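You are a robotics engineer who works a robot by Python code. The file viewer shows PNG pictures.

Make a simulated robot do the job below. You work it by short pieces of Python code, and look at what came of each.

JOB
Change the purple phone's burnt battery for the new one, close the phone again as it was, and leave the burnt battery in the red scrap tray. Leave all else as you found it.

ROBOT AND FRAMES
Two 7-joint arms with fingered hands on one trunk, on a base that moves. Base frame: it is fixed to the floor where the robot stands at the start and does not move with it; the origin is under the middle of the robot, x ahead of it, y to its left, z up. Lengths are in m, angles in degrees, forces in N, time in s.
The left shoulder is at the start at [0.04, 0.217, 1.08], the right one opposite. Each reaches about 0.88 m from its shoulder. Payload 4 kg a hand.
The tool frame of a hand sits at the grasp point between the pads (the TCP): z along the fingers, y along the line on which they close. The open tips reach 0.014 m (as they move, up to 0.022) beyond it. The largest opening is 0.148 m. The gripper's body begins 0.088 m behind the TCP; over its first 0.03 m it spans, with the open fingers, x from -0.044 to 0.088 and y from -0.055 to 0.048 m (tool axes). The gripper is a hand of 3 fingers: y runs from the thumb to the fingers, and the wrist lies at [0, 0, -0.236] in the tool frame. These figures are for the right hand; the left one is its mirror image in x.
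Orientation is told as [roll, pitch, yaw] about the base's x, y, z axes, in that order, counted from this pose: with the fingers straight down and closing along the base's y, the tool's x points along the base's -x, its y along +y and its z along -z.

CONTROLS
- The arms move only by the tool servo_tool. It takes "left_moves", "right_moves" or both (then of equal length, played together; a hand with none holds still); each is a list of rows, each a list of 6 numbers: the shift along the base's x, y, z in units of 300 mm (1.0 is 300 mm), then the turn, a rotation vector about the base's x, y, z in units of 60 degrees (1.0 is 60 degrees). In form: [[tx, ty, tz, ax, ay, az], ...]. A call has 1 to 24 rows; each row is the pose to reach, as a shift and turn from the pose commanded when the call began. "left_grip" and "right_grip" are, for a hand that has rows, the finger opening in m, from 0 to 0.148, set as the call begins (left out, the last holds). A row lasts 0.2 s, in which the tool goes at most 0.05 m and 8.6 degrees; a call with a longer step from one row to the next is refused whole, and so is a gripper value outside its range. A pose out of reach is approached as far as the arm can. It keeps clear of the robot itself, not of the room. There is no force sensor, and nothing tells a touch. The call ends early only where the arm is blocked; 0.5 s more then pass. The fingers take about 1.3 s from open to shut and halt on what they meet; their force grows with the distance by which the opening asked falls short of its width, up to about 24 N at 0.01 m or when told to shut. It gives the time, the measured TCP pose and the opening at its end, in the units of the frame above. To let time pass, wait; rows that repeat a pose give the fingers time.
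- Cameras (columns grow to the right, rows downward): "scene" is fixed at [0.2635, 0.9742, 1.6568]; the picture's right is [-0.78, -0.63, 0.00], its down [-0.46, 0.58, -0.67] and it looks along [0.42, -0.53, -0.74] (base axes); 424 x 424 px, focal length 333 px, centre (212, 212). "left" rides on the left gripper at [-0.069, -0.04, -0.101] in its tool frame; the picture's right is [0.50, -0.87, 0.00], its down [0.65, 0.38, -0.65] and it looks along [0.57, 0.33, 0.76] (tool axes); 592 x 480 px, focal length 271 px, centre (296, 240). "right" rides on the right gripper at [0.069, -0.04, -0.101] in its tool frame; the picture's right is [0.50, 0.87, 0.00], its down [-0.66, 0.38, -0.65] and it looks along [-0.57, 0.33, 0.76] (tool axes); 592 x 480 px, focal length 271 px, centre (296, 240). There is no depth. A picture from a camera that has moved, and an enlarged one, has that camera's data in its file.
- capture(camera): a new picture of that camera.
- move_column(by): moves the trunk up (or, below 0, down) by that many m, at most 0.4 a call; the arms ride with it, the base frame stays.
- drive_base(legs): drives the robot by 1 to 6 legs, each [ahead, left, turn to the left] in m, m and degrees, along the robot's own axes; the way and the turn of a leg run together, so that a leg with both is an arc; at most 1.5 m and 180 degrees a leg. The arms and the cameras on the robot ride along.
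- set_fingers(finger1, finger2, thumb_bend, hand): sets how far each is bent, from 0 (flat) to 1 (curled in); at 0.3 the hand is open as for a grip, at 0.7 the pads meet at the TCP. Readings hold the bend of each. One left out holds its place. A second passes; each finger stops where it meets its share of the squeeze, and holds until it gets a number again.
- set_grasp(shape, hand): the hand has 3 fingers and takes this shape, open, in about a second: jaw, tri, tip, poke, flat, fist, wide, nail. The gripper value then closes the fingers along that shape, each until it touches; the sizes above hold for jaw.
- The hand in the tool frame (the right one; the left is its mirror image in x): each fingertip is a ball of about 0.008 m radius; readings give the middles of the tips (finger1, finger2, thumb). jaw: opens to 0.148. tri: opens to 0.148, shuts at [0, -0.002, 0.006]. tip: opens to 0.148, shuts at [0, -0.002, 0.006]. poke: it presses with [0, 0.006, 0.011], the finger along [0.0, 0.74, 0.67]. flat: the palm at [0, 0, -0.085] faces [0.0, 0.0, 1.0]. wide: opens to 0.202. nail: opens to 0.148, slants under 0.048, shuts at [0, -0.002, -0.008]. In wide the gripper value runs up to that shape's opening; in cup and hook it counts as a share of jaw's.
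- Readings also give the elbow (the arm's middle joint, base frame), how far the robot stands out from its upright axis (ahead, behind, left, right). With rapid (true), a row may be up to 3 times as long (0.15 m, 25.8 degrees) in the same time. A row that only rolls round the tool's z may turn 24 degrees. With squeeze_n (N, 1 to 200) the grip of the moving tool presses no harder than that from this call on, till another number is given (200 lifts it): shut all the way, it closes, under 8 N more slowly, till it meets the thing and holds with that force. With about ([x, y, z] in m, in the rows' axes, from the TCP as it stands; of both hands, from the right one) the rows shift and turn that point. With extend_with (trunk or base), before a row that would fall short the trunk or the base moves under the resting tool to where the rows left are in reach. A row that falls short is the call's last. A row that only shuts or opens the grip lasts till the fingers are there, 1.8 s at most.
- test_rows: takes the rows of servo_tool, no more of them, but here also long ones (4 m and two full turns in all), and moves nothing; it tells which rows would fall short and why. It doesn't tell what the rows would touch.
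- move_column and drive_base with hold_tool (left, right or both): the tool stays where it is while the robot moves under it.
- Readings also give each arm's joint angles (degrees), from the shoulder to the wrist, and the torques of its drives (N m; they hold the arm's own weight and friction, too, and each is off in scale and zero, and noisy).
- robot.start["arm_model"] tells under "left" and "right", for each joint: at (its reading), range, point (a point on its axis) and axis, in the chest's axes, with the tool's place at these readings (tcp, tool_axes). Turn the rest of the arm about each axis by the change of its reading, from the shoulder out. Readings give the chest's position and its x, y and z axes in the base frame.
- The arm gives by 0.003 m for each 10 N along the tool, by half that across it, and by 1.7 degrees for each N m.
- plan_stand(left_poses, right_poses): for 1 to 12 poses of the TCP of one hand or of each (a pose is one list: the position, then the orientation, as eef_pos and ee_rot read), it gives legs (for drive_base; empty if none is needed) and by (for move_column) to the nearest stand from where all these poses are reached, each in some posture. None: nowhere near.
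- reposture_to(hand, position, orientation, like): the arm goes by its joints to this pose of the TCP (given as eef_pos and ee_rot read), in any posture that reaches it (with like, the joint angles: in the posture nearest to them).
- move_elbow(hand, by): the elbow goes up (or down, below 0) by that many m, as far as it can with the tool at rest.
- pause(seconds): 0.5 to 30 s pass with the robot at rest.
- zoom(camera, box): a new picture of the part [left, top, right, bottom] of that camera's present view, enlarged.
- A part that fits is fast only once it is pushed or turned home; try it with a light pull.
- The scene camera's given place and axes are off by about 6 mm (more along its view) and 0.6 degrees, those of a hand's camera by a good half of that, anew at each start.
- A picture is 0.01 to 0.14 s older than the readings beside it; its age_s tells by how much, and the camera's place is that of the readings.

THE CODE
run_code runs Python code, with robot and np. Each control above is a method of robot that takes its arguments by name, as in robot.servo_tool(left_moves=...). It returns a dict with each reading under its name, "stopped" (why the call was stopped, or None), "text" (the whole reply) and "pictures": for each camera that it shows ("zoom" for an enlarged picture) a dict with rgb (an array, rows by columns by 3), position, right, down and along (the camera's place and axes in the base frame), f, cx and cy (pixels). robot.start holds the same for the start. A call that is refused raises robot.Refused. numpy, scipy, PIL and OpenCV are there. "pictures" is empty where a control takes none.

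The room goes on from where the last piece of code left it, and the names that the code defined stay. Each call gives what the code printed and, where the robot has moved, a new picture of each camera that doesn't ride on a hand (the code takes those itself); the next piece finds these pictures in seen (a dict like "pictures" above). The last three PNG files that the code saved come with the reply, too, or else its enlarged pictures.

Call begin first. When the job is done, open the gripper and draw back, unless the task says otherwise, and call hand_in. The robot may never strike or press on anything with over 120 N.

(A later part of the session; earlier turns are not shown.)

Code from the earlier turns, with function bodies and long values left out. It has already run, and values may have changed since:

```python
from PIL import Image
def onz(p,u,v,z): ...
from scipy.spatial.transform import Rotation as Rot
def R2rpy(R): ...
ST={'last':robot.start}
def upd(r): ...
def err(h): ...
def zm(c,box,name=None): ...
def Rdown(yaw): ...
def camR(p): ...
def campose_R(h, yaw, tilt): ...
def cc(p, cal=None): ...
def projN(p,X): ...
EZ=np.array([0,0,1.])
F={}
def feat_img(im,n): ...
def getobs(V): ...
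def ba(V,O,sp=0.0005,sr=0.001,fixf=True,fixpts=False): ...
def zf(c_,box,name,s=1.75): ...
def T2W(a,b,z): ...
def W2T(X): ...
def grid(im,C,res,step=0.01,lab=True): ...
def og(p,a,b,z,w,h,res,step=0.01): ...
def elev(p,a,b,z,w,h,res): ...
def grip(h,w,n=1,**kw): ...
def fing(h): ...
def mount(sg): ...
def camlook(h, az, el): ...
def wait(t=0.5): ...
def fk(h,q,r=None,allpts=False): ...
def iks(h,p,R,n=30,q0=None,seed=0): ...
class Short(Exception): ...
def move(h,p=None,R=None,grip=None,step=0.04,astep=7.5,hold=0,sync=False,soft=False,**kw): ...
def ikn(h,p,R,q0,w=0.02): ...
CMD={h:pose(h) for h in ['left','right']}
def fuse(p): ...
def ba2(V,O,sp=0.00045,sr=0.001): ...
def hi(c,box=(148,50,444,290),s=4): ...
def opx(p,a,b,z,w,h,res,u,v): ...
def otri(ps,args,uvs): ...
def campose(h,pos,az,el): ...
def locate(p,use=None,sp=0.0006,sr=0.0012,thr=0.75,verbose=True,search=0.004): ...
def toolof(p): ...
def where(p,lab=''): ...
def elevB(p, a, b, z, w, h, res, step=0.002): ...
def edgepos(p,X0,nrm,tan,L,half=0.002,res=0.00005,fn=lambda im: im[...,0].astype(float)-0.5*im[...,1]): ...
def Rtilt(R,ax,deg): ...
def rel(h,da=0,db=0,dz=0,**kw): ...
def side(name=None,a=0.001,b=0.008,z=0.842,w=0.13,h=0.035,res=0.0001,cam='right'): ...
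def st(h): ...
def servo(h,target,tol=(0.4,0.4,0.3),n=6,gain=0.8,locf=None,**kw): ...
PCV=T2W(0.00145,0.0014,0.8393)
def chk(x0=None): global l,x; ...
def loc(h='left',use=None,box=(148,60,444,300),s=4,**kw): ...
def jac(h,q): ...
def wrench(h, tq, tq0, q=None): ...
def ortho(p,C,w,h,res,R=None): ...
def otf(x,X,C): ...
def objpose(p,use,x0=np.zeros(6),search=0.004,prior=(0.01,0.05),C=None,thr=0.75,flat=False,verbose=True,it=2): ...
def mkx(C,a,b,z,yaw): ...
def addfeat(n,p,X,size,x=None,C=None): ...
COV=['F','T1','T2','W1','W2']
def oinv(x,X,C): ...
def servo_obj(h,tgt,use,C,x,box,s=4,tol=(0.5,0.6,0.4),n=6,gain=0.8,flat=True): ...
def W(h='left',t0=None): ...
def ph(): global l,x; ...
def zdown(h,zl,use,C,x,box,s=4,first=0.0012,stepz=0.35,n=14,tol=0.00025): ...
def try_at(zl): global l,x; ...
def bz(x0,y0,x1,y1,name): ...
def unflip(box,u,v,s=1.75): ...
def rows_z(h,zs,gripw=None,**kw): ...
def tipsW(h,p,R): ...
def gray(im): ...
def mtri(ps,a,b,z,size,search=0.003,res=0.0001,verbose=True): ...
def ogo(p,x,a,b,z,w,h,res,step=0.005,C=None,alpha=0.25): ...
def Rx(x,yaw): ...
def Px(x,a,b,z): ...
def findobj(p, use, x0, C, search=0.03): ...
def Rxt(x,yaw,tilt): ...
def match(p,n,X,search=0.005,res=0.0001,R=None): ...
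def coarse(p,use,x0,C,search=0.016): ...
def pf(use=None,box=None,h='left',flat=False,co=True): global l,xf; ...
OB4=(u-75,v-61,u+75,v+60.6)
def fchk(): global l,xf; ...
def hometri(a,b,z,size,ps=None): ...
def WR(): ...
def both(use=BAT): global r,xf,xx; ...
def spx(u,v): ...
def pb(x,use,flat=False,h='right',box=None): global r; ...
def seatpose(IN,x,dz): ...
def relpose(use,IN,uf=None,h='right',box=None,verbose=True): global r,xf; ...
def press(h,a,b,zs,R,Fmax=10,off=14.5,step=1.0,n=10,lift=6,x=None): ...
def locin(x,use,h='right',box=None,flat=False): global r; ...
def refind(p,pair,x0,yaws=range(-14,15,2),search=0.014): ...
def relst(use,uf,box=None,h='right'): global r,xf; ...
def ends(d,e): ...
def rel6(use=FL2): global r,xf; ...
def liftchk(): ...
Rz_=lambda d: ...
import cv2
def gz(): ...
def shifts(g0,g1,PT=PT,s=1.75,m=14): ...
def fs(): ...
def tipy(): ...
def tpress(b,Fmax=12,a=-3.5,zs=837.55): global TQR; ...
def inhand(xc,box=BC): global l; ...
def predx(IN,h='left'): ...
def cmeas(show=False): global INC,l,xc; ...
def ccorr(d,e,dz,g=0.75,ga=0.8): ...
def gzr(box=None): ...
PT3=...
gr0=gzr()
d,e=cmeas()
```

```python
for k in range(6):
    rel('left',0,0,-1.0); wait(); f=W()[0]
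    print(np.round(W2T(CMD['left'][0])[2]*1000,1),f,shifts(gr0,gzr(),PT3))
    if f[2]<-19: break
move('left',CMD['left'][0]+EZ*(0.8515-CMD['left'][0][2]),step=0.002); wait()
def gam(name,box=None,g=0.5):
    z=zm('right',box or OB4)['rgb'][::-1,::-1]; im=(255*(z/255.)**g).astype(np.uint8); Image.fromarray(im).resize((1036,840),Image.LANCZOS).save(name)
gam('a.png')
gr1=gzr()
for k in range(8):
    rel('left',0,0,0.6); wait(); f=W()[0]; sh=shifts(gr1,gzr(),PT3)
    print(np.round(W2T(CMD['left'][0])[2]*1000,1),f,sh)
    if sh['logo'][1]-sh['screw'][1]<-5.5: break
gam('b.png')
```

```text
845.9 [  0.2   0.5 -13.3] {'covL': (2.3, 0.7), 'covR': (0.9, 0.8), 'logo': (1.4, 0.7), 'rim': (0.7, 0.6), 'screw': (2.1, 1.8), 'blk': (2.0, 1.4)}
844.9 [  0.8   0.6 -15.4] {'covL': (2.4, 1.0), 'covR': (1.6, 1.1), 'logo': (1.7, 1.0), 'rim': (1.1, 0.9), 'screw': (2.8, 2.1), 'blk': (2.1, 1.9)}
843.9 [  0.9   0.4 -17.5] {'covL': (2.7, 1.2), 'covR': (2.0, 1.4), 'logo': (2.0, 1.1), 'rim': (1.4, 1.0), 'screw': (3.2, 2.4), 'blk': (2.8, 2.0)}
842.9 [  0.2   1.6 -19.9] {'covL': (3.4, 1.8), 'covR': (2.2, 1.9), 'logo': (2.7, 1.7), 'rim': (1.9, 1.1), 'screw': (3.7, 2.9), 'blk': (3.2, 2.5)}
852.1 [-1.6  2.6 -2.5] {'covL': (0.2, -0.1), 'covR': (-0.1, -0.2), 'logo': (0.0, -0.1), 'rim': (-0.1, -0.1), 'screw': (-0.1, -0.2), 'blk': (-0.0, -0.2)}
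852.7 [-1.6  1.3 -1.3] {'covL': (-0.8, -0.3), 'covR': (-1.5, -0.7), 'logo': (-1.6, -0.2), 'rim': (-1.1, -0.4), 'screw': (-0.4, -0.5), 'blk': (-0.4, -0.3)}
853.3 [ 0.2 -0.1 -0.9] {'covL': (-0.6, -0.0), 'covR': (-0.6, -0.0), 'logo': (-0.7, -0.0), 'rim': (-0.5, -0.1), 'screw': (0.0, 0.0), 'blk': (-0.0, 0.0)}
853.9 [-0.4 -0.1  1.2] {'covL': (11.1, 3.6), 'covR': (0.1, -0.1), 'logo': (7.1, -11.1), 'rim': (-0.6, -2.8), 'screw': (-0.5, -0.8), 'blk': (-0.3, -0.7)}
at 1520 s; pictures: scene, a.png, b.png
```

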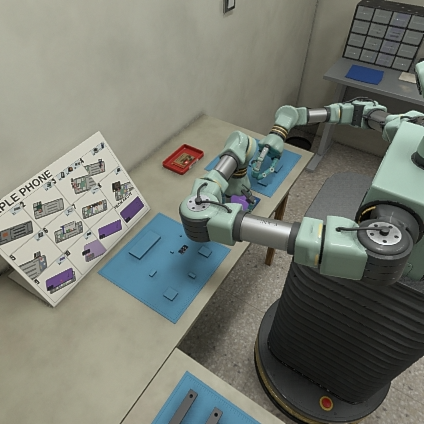

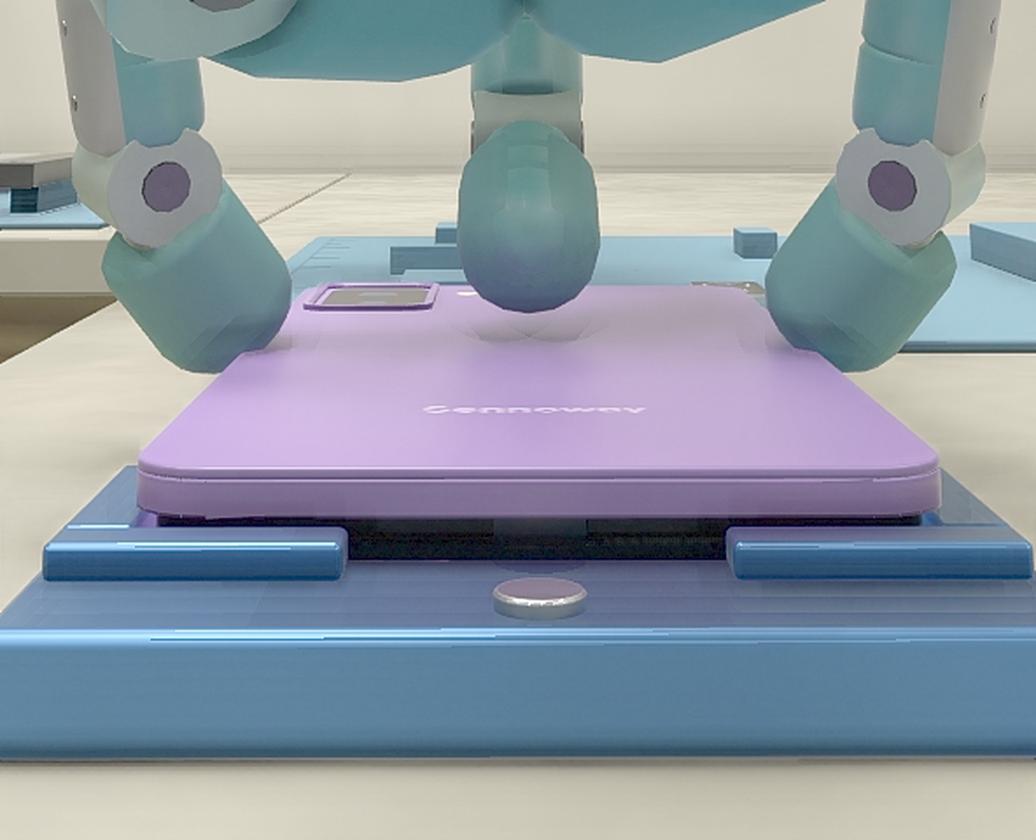

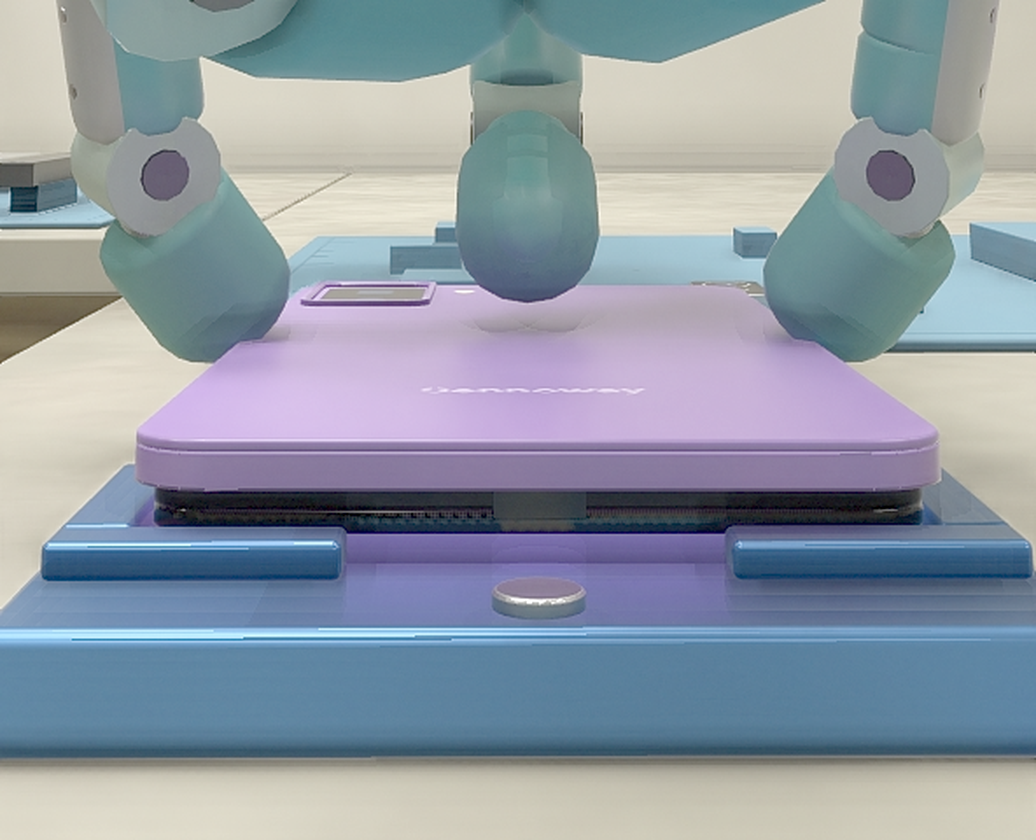

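```python
for k in range(4):
    rel('left',0,0,-0.7); wait(); f=W()[0]; sh=shifts(gr1,gzr(),PT3)
    print(np.round(W2T(CMD['left'][0])[2]*1000,1),f,sh)
d,e=cmeas()
gam('b.png')
```

```text
853.2 [-0.2  1.2  1.3] {'covL': (-0.6, -6.1), 'covR': (-1.2, -5.6), 'logo': (-1.0, -4.1), 'rim': (-1.2, -1.2), 'screw': (-0.4, -0.8), 'blk': (-0.2, -0.6)}
852.5 [0.5 0.4 0.4] {'covL': (0.7, -0.2), 'covR': (0.5, -0.4), 'logo': (0.7, -0.2), 'rim': (-0.2, -0.4), 'screw': (-0.3, -0.2), 'blk': (-0.4, -0.2)}
851.8 [ 0.9  0.2 -3.2] {'covL': (0.8, 0.3), 'covR': (1.8, 0.5), 'logo': (1.3, 0.1), 'rim': (1.0, 0.1), 'screw': (1.0, 0.5), 'blk': (0.7, 0.4)}
851.1 [-0.9  0.5 -4.9] {'covL': (0.6, 0.3), 'covR': (1.4, 0.2), 'logo': (1.0, 0.1), 'rim': (0.7, 0.0), 'screw': (0.8, 0.1), 'blk': (0.6, 0.1)}
cover rel [0.48 0.09 0.15] ypr [ 0.08 -0.18  0.19] SL 0.98 [-0.1  -1.16] inhand [  2.36  17.75 852.58] -5.28 cmd [  3.26  19.23 851.1 ] F [-0.9  0.5 -4.9]
at 1533 s; pictures: scene, b.png
```

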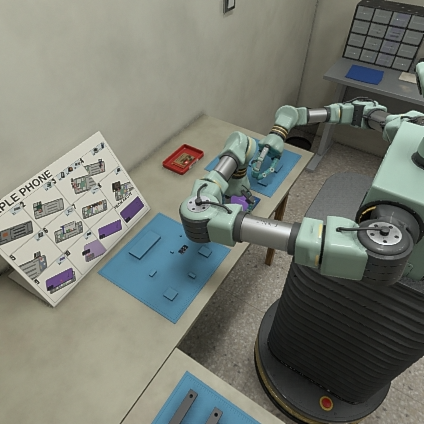

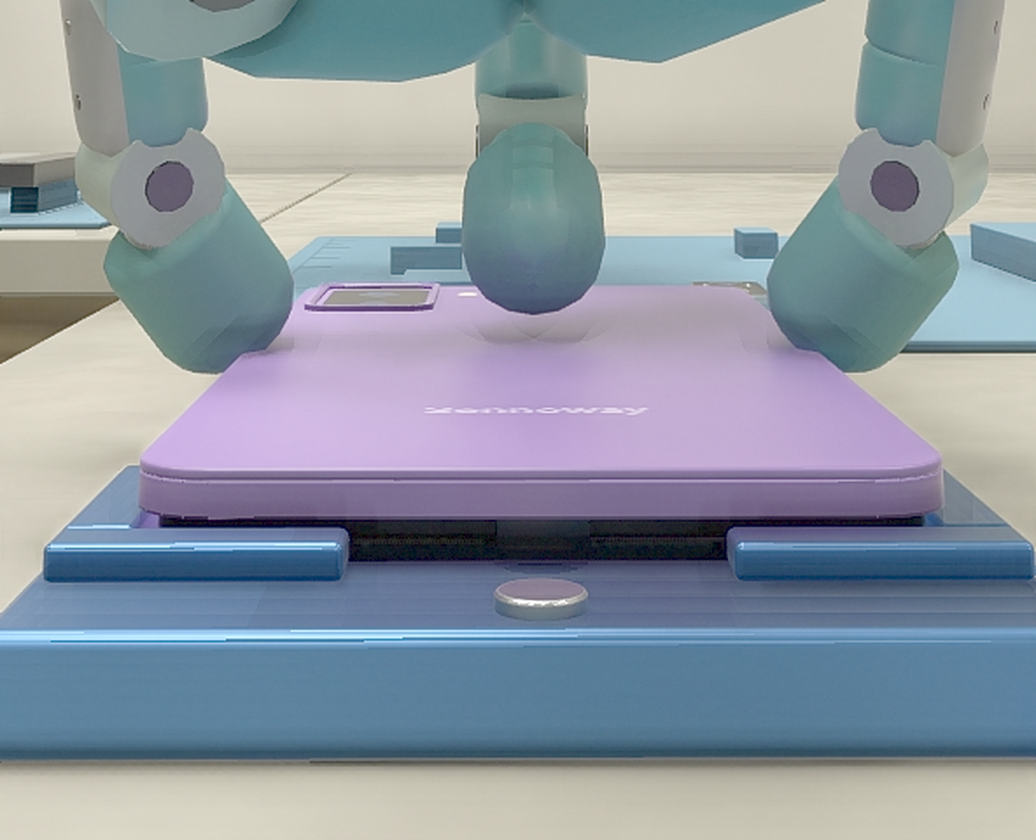

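```python
rel('left',0,0,0.4); wait()
rows_z('left',[0.3,0.5,0.7,1,1.6,3,6,10,16,22],0.098); wait(); wait()
print(shifts(gr1,gzr(),PT3))
l=hi('left',(148,20,444,260),4); xP=objpose(l,COV,np.zeros(6),C=PCV)
uv,s=match(l,'SL',F['SL']); print(s,np.round((W2T(onz(cc(l),*uv,F['SL'][2]+xP[2]))-W2T(F['SL']))*1000,2))
Image.fromarray(l['rgb']).save('a.png'); gam('b.png')
```

```text
{'covL': (0.7, -0.2), 'covR': (0.5, -0.4), 'logo': (0.8, -0.2), 'rim': (0.1, -0.3), 'screw': (-0.1, -0.2), 'blk': (-0.3, -0.2)}
obj ['F', 'T1', 'T2', 'W1', 'W2'] at [  1.92   1.86 838.73] shift [ 0.47  0.46 -0.57] yaw,pitch,roll [-0.04 -0.11  0.13] res 0.12
0.9794794 [ 0.08  0.07 -0.57]
at 1540 s; pictures: scene, a.png, b.png
```

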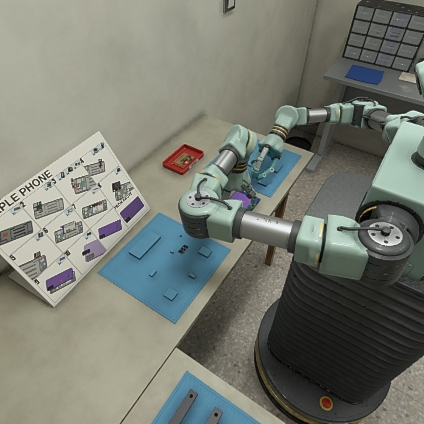

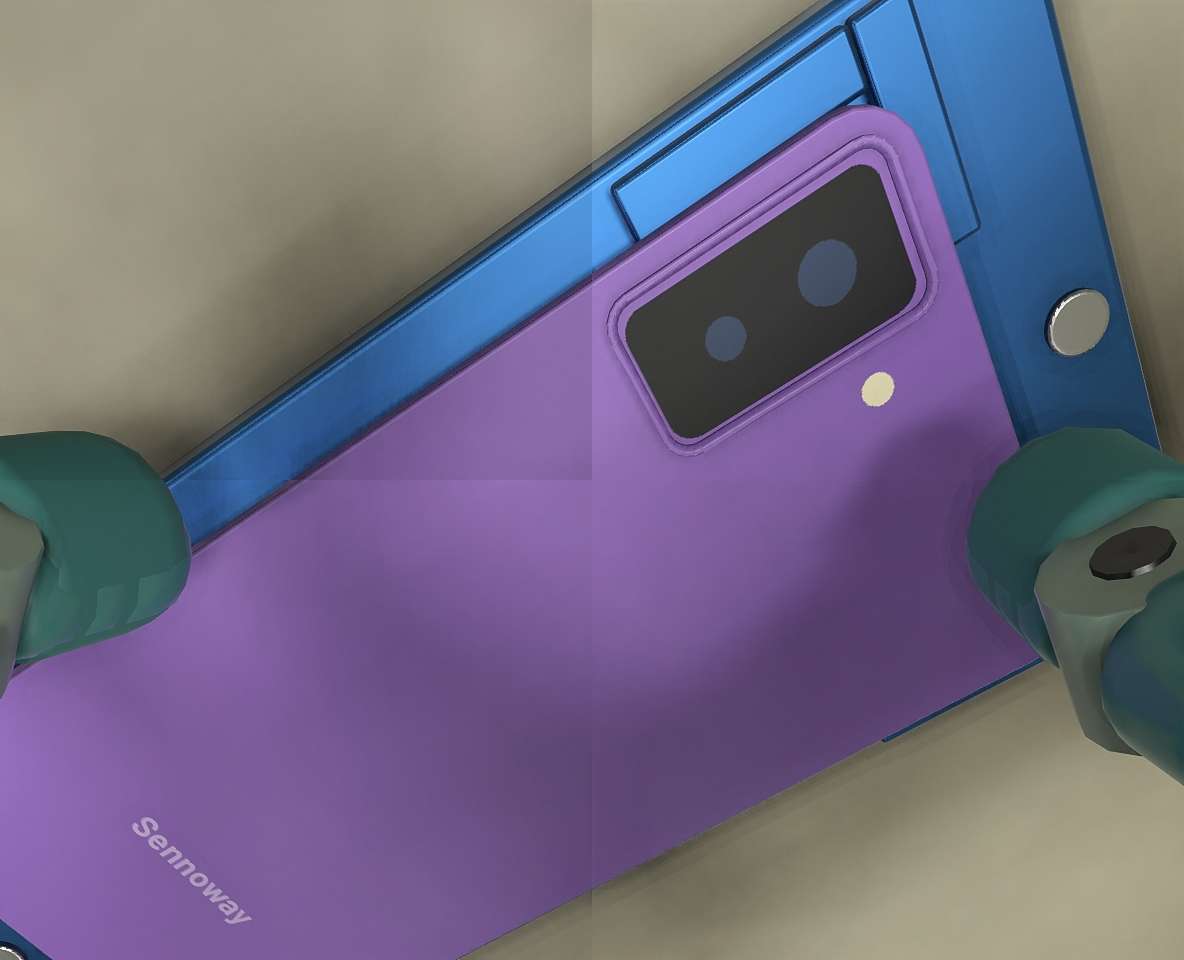

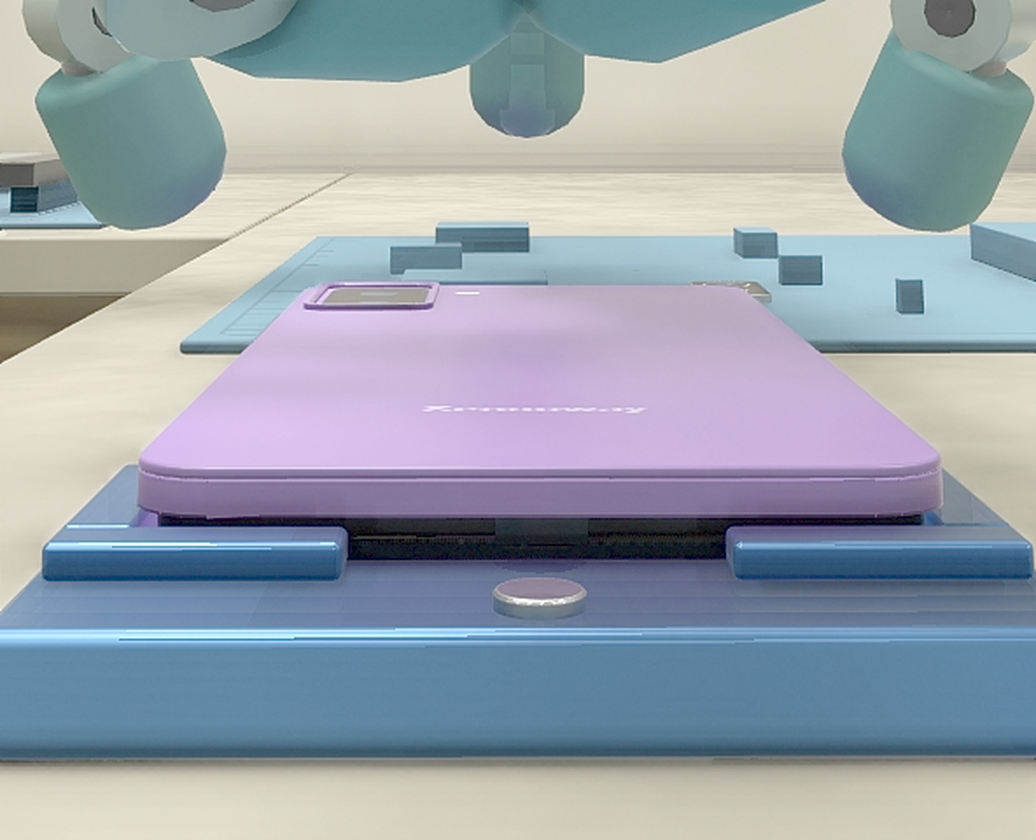

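```python
XP_L=xP.copy()
move('left',T2W(0.02,0.10,0.905),Rdown(186),step=0.02)
upd(robot.set_grasp(shape='nail',hand='left')); grip('left',0.030,n=7); wait()
move('left',T2W(0.052,0.222,0.862),Rdown(186),step=0.015); wait(); wait()
l=hi('left',(200,90,400,260),4)
CL=T2W(-0.02425,0.0636,0.8415)
xL=np.concatenate([T2W(0.055,0.217,0.8247)-CL,[0,0,0]])
xL=coarse(l,['L1','L2'],xL,CL,search=0.010); xL=objpose(l,['L1','L2'],xL,C=CL,flat=True)
print(np.round(W2T(oinv(xL,toolof(l)[0],CL))*1000,2))
Image.fromarray(l['rgb']).save('a.png')
```

```text
obj ['L1', 'L2'] at [ 54.99 217.86 825.6 ] shift [ 79.24 154.26 -15.9 ] yaw,pitch,roll [-0.74  0.    0.  ] res 0.02
[-27.71  68.75 878.61]
at 1551 s; pictures: scene, a.png
```

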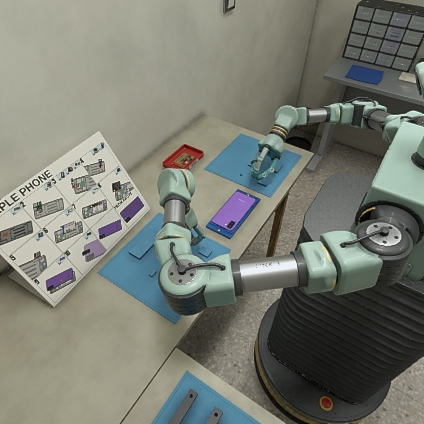

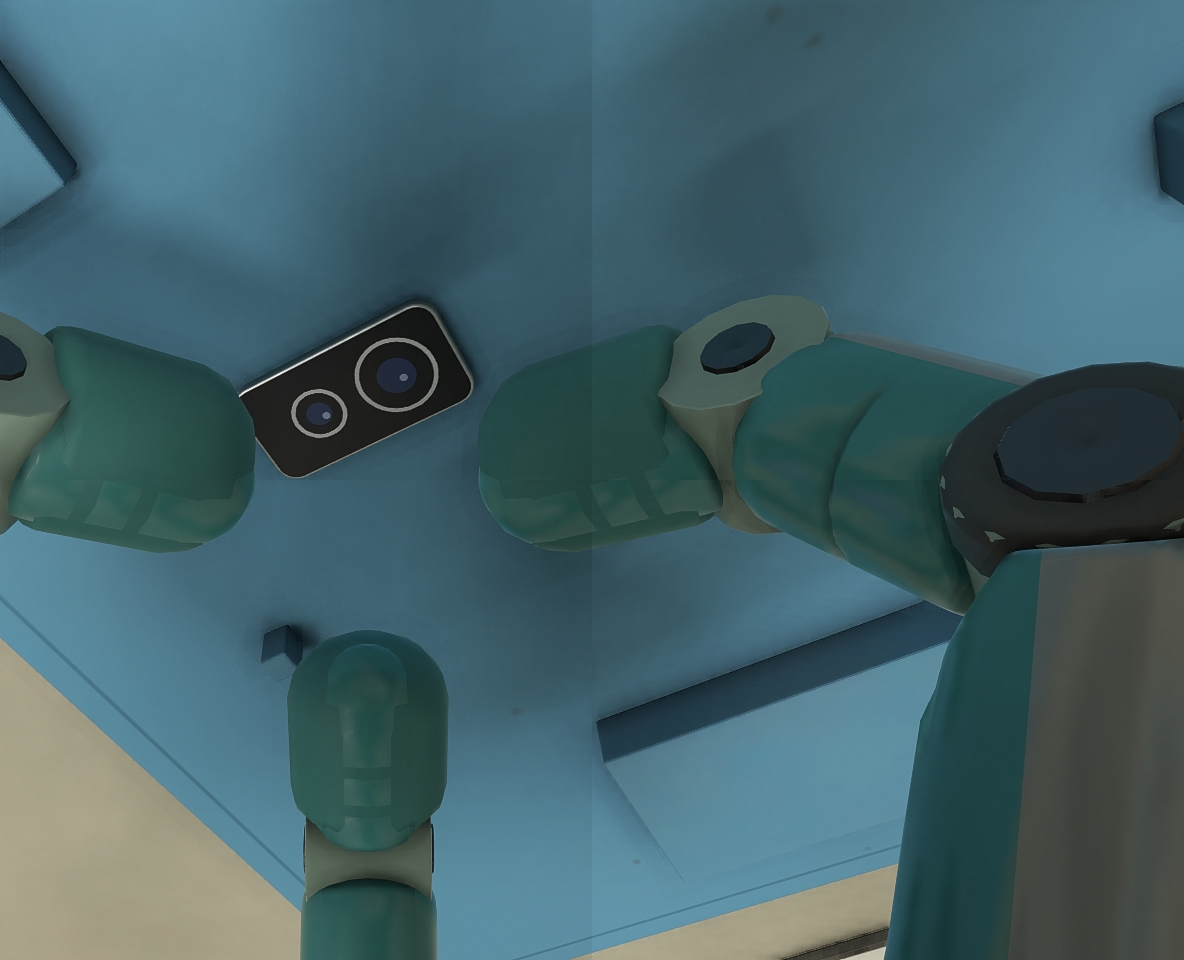

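```python
BLc=(240,120,340,200)
LL=['L1','L2']
def Lx(x,a,b,z): return otf(x,T2W(a/1000,b/1000,z/1000),CL)
move('left',Lx(xL,-24.25,68.3,850),Rxt(xL,186,0),step=0.008); wait()
l=hi('left',BLc,6); print(l['rgb'].shape)
l,xL=servo_obj('left',(-0.02425,0.0683,0.845),LL,CL,xL,BLc,s=6,tol=(0.6,0.7,1.0),n=5,gain=0.7)
TQ1=list(ST['last']['left_joint torques'])
print(np.round(W2T(CL+xL[:3])*1000,2))
Image.fromarray(l['rgb']).save('a.png')
```

```text
tile off 1 0 -0.10000000000002274 -0.20000000000004547 1627.7 1627.1
(480, 1184, 3)
tile off 1 0 -0.10000000000002274 -0.20000000000004547 1627.7 1627.1
obj: nothing matched
in obj [-26.27  68.76 850.89] yaw [  -0.04   -0.26 -174.13] cmd [ 55.05 222.56 834.1 ]
tile off 1 0 -0.10000000000002274 -0.20000000000004547 1627.7 1627.1
obj: nothing matched
in obj [-25.24  68.05 846.58] yaw [  -0.01   -0.28 -174.25] cmd [ 56.46 222.22 829.98]
tile off 1 0 -0.10000000000002274 -0.20000000000004547 1627.7 1627.1
obj: nothing matched
in obj [-23.55  66.94 844.74] yaw [   0.     -0.24 -174.24] cmd [ 57.15 222.21 828.87]
tile off 1 0 -0.10000000000002274 -0.20000000000004547 1627.7 1627.1
obj: nothing matched
in obj [-22.9   69.02 845.01] yaw [   0.     -0.31 -174.15] cmd [ 56.67 223.17 828.87]
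tile off 1 0 -0.10000000000002274 -0.20000000000004547 1627.7 1627.1
obj: nothing matched
in obj [-24.53  68.13 844.99] yaw [   0.02   -0.3  -174.2 ] cmd [ 55.72 222.68 828.87]
[ 54.99 217.86 825.6 ]
at 1558 s; pictures: scene, a.png
```

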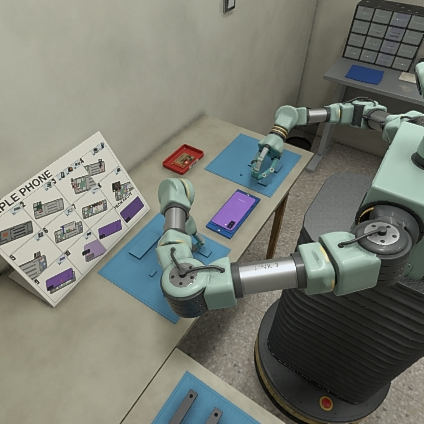

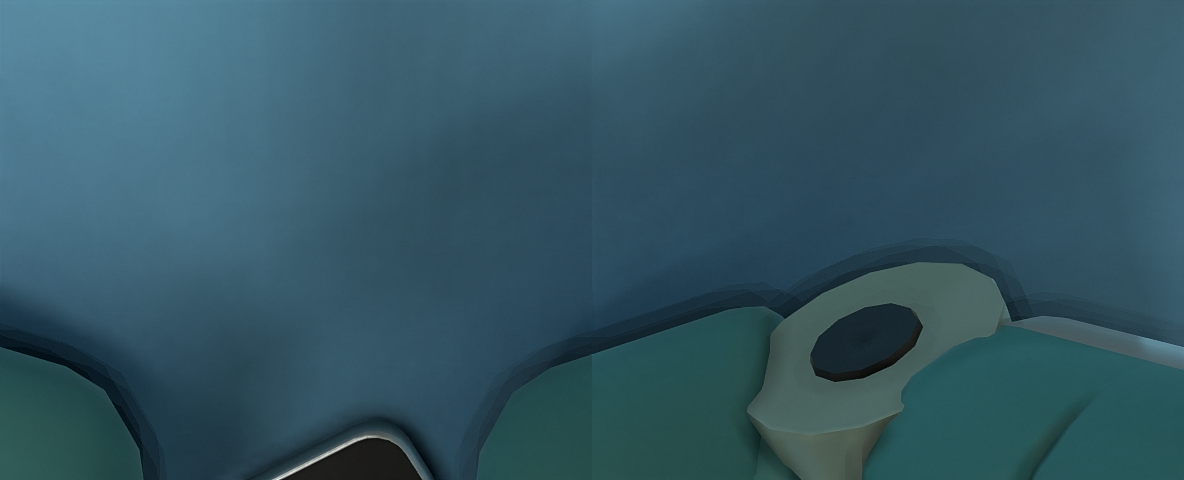

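```python
BLc=(240,175,240+592/5.9-0.01,175+480/5.9-0.01)
l=zm('left',BLc); xL=objpose(l,LL,xL,C=CL,flat=True)
def lmeas(x,flat=True,pr=True):
    global l
    l=zm('left',BLc); x=objpose(l,LL,x,C=CL,flat=flat,verbose=False); t,R=toolof(l); ti=W2T(oinv(x,t,CL))*1000
    if pr: print('in obj',np.round(ti,2),np.round(R2rpy(Rot.from_rotvec(x[3:]).inv().as_matrix()@R),2),'at',np.round(W2T(CL+x[:3])*1000,2),'cmd',np.round(W2T(CMD['left'][0])*1000,2),'F',W()[0])
    return x,ti
for k in range(3): xL,ti=lmeas(xL)
Image.fromarray(l['rgb']).resize((1184,960),Image.LANCZOS).save('a.png')
```

```text
obj ['L1', 'L2'] at [ 54.16 217.18 826.23] shift [ 78.41 153.58 -15.27] yaw,pitch,roll [-0.8 -0.  -0. ] res 0.0
in obj [-24.02  68.45 844.73] [   0.04   -0.3  -174.08] at [ 54.16 217.18 826.24] cmd [ 55.72 222.68 828.87] F [0. 0. 0.]
in obj [-24.02  68.45 844.73] [   0.04   -0.3  -174.08] at [ 54.16 217.18 826.24] cmd [ 55.72 222.68 828.87] F [0. 0. 0.]
in obj [-24.02  68.45 844.73] [   0.04   -0.3  -174.08] at [ 54.16 217.18 826.24] cmd [ 55.72 222.68 828.87] F [0. 0. 0.]
at 1558 s; pictures: a.png
```

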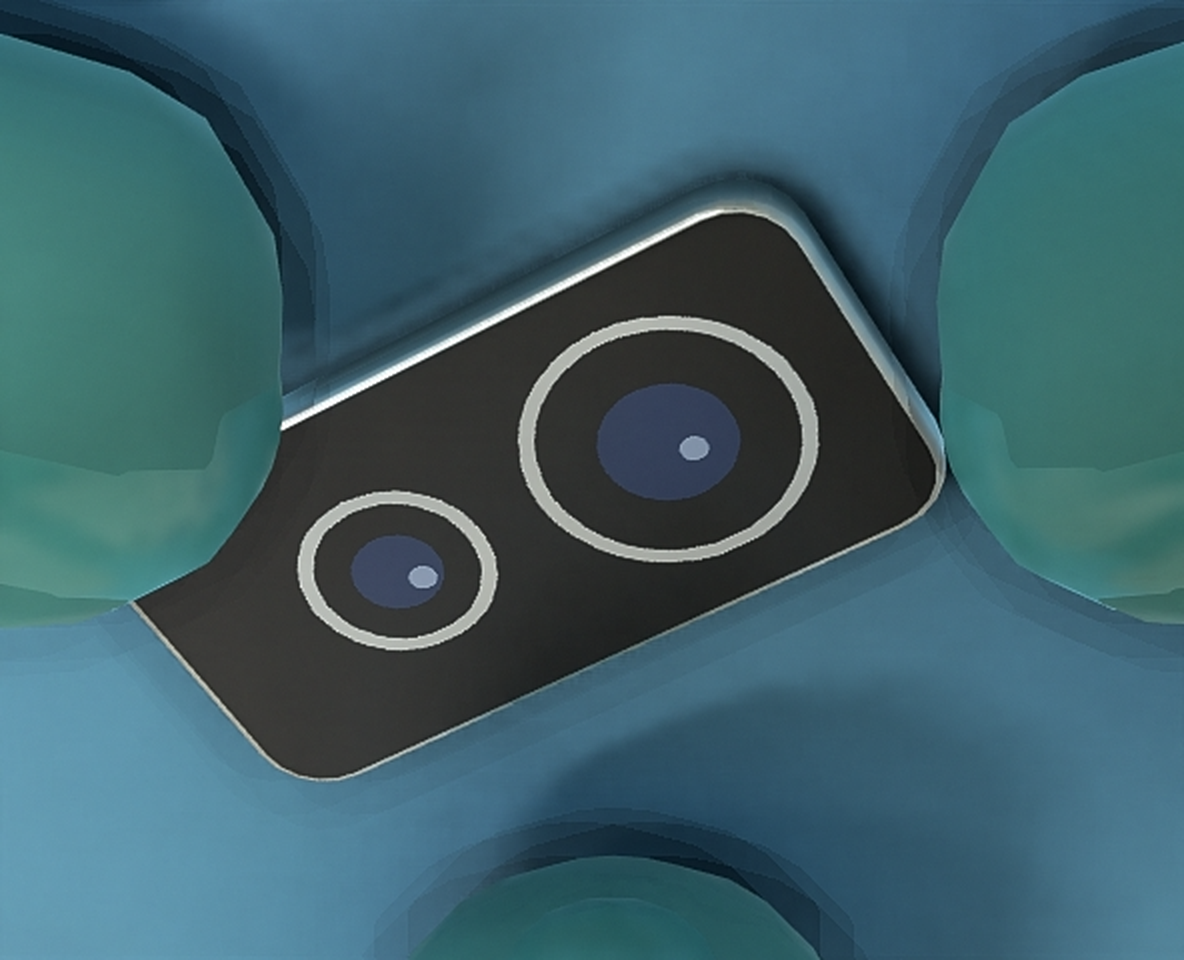

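```python
rel('left',0,0,-2.8,step=0.001); wait()
for k in range(12):
    xL,ti=lmeas(xL)
    if ti[2]<840.15: break
    ea,eb=-24.25-ti[0],68.3-ti[1]
    rel('left',np.clip(0.4*ea,-0.3,0.3)*(abs(ea)>0.5),np.clip(0.4*eb,-0.3,0.3)*(abs(eb)>0.5),-0.4); wait()
Image.fromarray(l['rgb']).resize((1184,960),Image.LANCZOS).save('a.png')
```

```text
in obj [-23.81  68.4  841.83] [   0.04   -0.25 -174.09] at [ 54.62 217.55 825.3 ] cmd [ 55.72 222.68 826.07] F [-0.4  0.4  0.3]
in obj [-23.64  67.73 841.63] [  -0.06   -0.27 -174.03] at [ 53.65 217.92 826.41] cmd [ 55.72 222.68 825.67] F [-0.2 -0.6 -0.1]
in obj [-23.94  67.77 840.13] [   0.05   -0.21 -174.09] at [ 54.14 216.57 825.85] cmd [ 55.48 222.9  825.27] F [-0.6  0.4  0.1]
at 1562 s; pictures: scene, a.png
```

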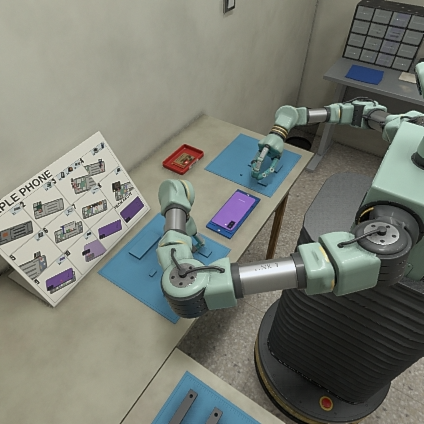

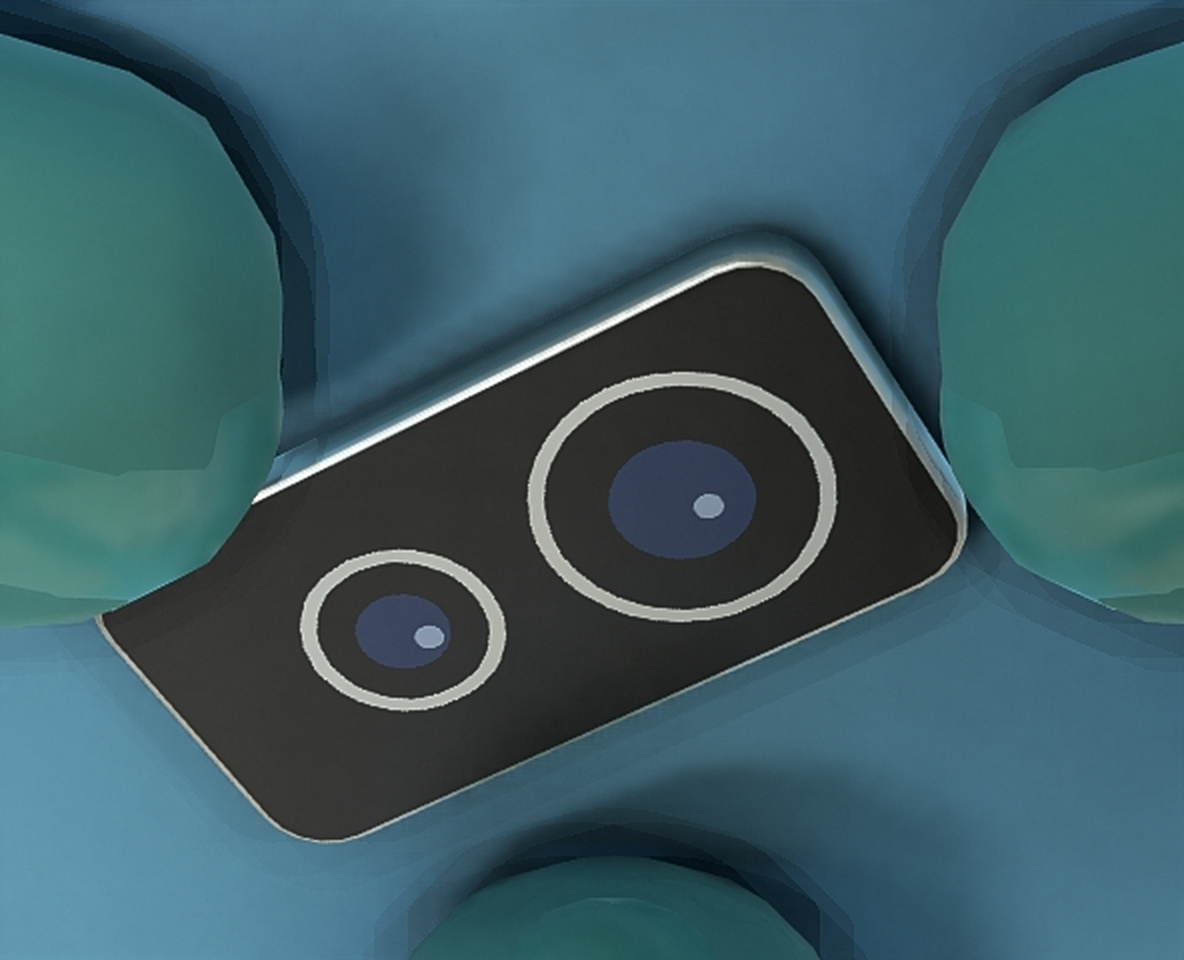

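```python
grip('left',0.0,n=1,squeeze_n=5); wait(); wait()
print({k:v for k,v in ST['last'].items() if k.startswith('left') and ('finger' in k or 'grip' in k or 'bend' in k)})
xL,ti=lmeas(xL)
Image.fromarray(l['rgb']).resize((888,720),Image.LANCZOS).save('a.png')
rows_z('left',[1,2,3]); wait()
x_=xL.copy(); x_[2]+=0.003
xL,ti=lmeas(x_)
Image.fromarray(l['rgb']).resize((888,720),Image.LANCZOS).save('b.png')
```

```text
{'left_grip_width': 0.0, 'left_bend': [0.74, 0.74, 0.65], 'left_fingertips': [[-0.0075, 0.0041, -0.0067], [0.008, 0.0046, -0.0064], [0.0, -0.0058, -0.0068]]}
obj: nothing matched
in obj [-23.98  69.27 841.77] [   0.02   -0.08 -174.07] at [ 54.14 216.57 825.85] cmd [ 55.48 222.9  825.27] F [ 0.   0.  -2.9]
obj: nothing matched
in obj [-24.87  69.95 840.05] [   0.01   -0.26 -174.16] at [ 54.14 216.57 828.85] cmd [ 55.48 222.9  828.27] F [ 0.  -0.7 -0.2]
at 1566 s; pictures: scene, a.png, b.png
```

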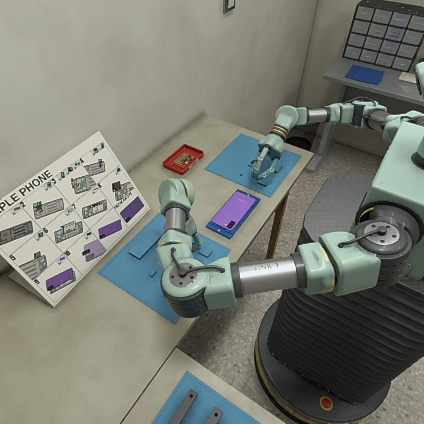

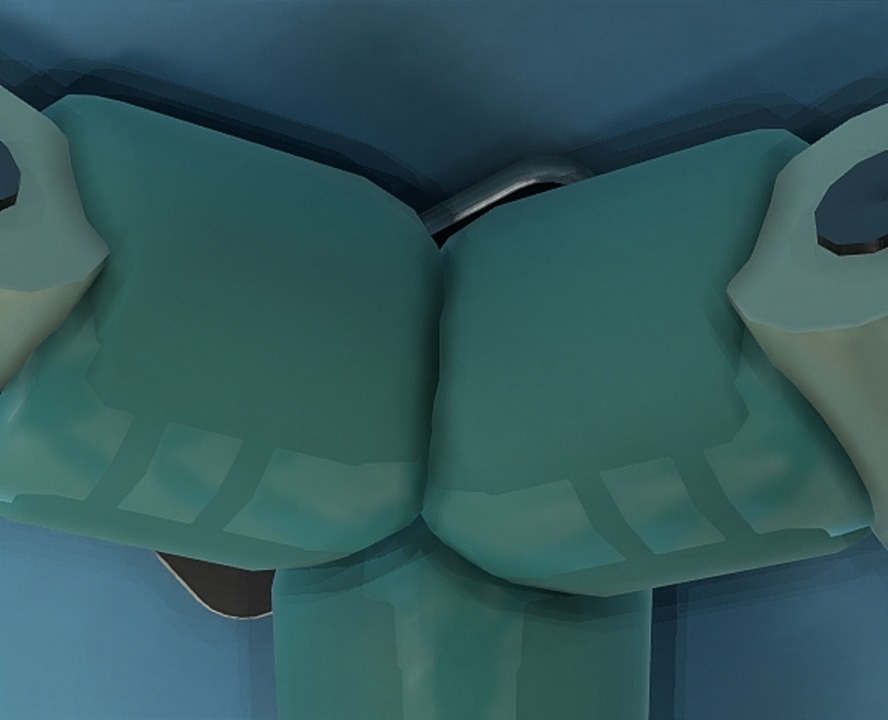

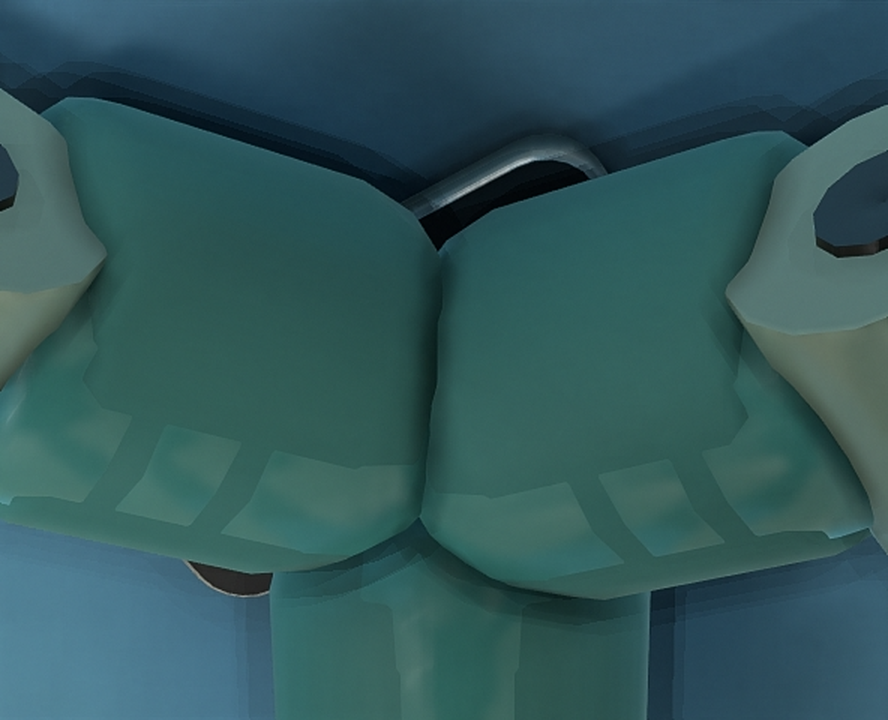

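```python
rows_z('left',[2,4]); grip('left',0.030,n=7); wait(); wait()
x_=xL.copy(); x_[2]-=0.003
xL,ti=lmeas(x_); xL,ti=lmeas(xL)
rel('left',0.6*(-24.25-ti[0]),0.6*(68.3-ti[1]),-(ti[2]-842.0),step=0.0015); wait()
for k in range(14):
    xL,ti=lmeas(xL)
    if ti[2]<839.55 or W()[0][2]<-1.5: break
    ea,eb=-24.25-ti[0],68.3-ti[1]
    rel('left',np.clip(0.4*ea,-0.3,0.3)*(abs(ea)>0.5),np.clip(0.4*eb,-0.3,0.3)*(abs(eb)>0.5),-0.4); wait()
Image.fromarray(l['rgb']).resize((1184,960),Image.LANCZOS).save('a.png')
```

```text
in obj [-24.88  67.59 848.27] [   0.     -0.23 -175.52] at [ 52.86 217.26 825.65] cmd [ 55.48 222.9  832.27] F [ 0.  -0.2 -0. ]
in obj [-24.87  67.59 848.26] [   0.     -0.23 -175.54] at [ 52.85 217.26 825.66] cmd [ 55.48 222.9  832.27] F [ 0.  -0.2 -0. ]
in obj [-23.16  69.5  842.45] [   0.01   -0.19 -175.55] at [ 53.13 217.36 827.03] cmd [ 55.85 223.33 826.  ] F [-0.4 -0.5  0. ]
in obj [-22.42  68.21 839.77] [  -0.04   -0.31 -175.71] at [ 52.17 216.   827.12] cmd [ 55.55 223.03 825.6 ] F [-1.3  0.3  0.7]
in obj [-22.77  68.27 839.83] [  -0.04   -0.3  -175.7 ] at [ 52.17 216.09 827.07] cmd [ 55.25 223.03 825.2 ] F [-0.3  0.3 -0.1]
in obj [-23.98  69.07 840.78] [   0.11   -0.23 -175.61] at [ 53.94 216.47 826.42] cmd [ 54.95 223.03 824.8 ] F [-0.7  0.3  0. ]
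in obj [-23.87  68.43 840.55] [  -0.03   -0.17 -175.51] at [ 53.88 217.52 825.03] cmd [ 54.95 222.73 824.4 ] F [-0.1 -0.6  0.1]
in obj [-24.22  68.47 840.21] [  -0.03   -0.16 -175.53] at [ 53.92 217.49 825.07] cmd [ 54.95 222.73 824.  ] F [-0.6  0.4 -0. ]
in obj [-24.32  67.92 839.69] [  -0.01   -0.3  -175.54] at [ 53.76 216.65 825.85] cmd [ 54.95 222.73 823.6 ] F [-1.3  0.3 -0.3]
in obj [-24.16  68.62 839.19] [  -0.04   -0.3  -175.5 ] at [ 52.41 216.78 826.33] cmd [ 54.95 222.73 823.2 ] F [-1.3  0.1 -0.1]
at 1578 s; pictures: scene, a.png
```

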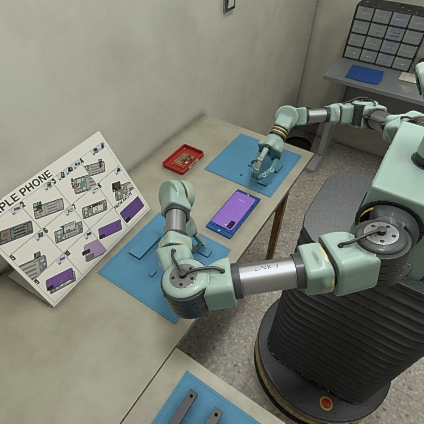

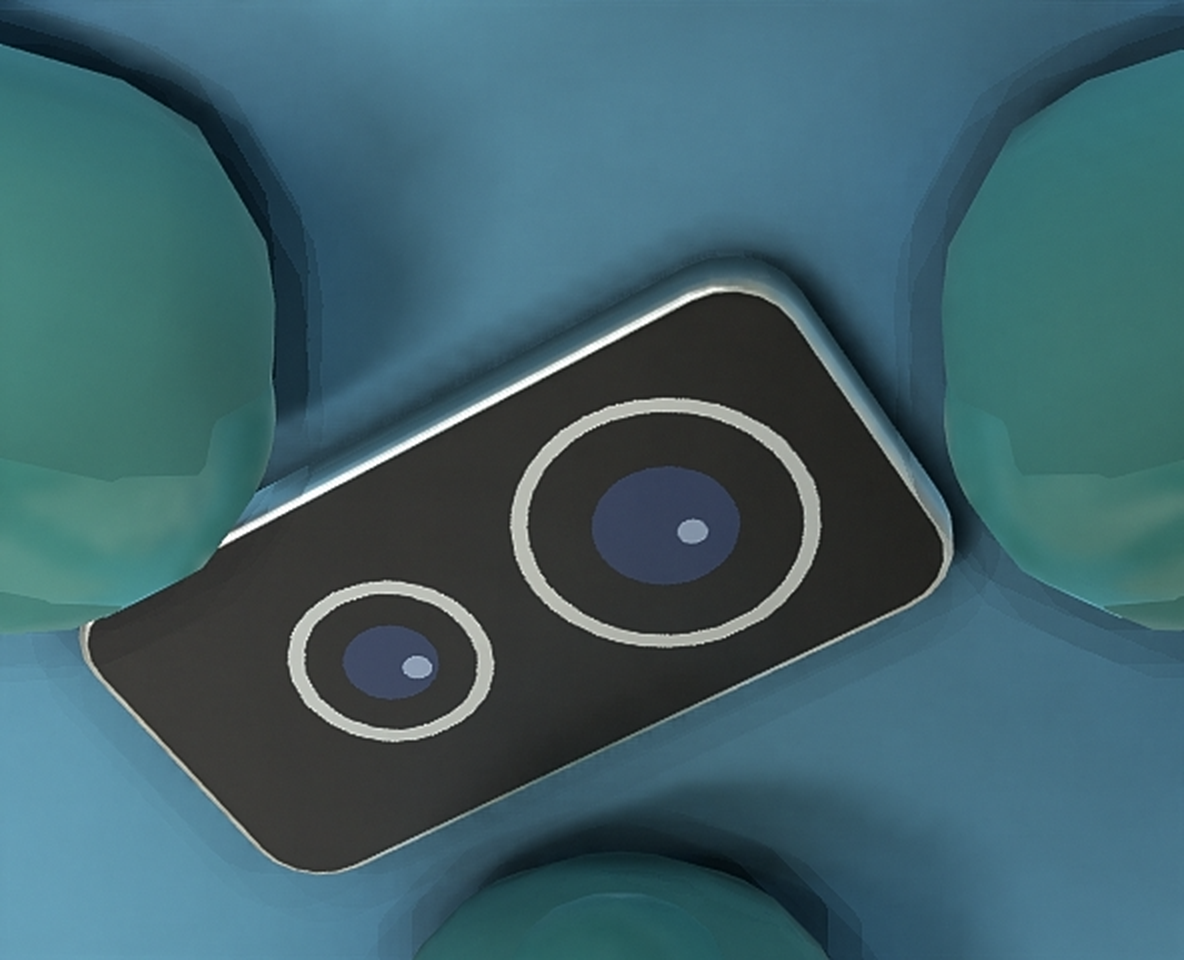

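```python
grip('left',0.0,n=1,squeeze_n=5); wait(); wait()
print({k:v for k,v in ST['last'].items() if k.startswith('left') and ('finger' in k or 'grip' in k or 'bend' in k)})
xL,ti=lmeas(xL)
Image.fromarray(l['rgb']).resize((888,720),Image.LANCZOS).save('a.png')
if ST['last']['left_grip_width']>0.008:
    rows_z('left',[1,2,3,4]); wait()
    x_=xL.copy(); x_[2]+=0.003
    xL,ti=lmeas(x_)
    Image.fromarray(l['rgb']).resize((888,720),Image.LANCZOS).save('b.png')
```

```text
{'left_grip_width': 0.0188, 'left_bend': [0.7, 0.71, 0.58], 'left_fingertips': [[-0.0164, 0.0076, -0.0084], [0.0149, 0.0077, -0.0086], [0.0001, -0.0169, -0.0091]]}
in obj [-23.95  68.95 839.14] [  -0.04   -0.3  -173.28] at [ 51.98 216.46 826.27] cmd [ 54.95 222.73 823.2 ] F [-0.2 -0.1 -0. ]
in obj [-23.51  68.58 837.97] [   0.06   -0.3  -173.22] at [ 52.43 216.34 829.62] cmd [ 54.95 222.73 827.2 ] F [ 0.2 -0.5 -0.2]
at 1582 s; pictures: scene, a.png, b.png
```

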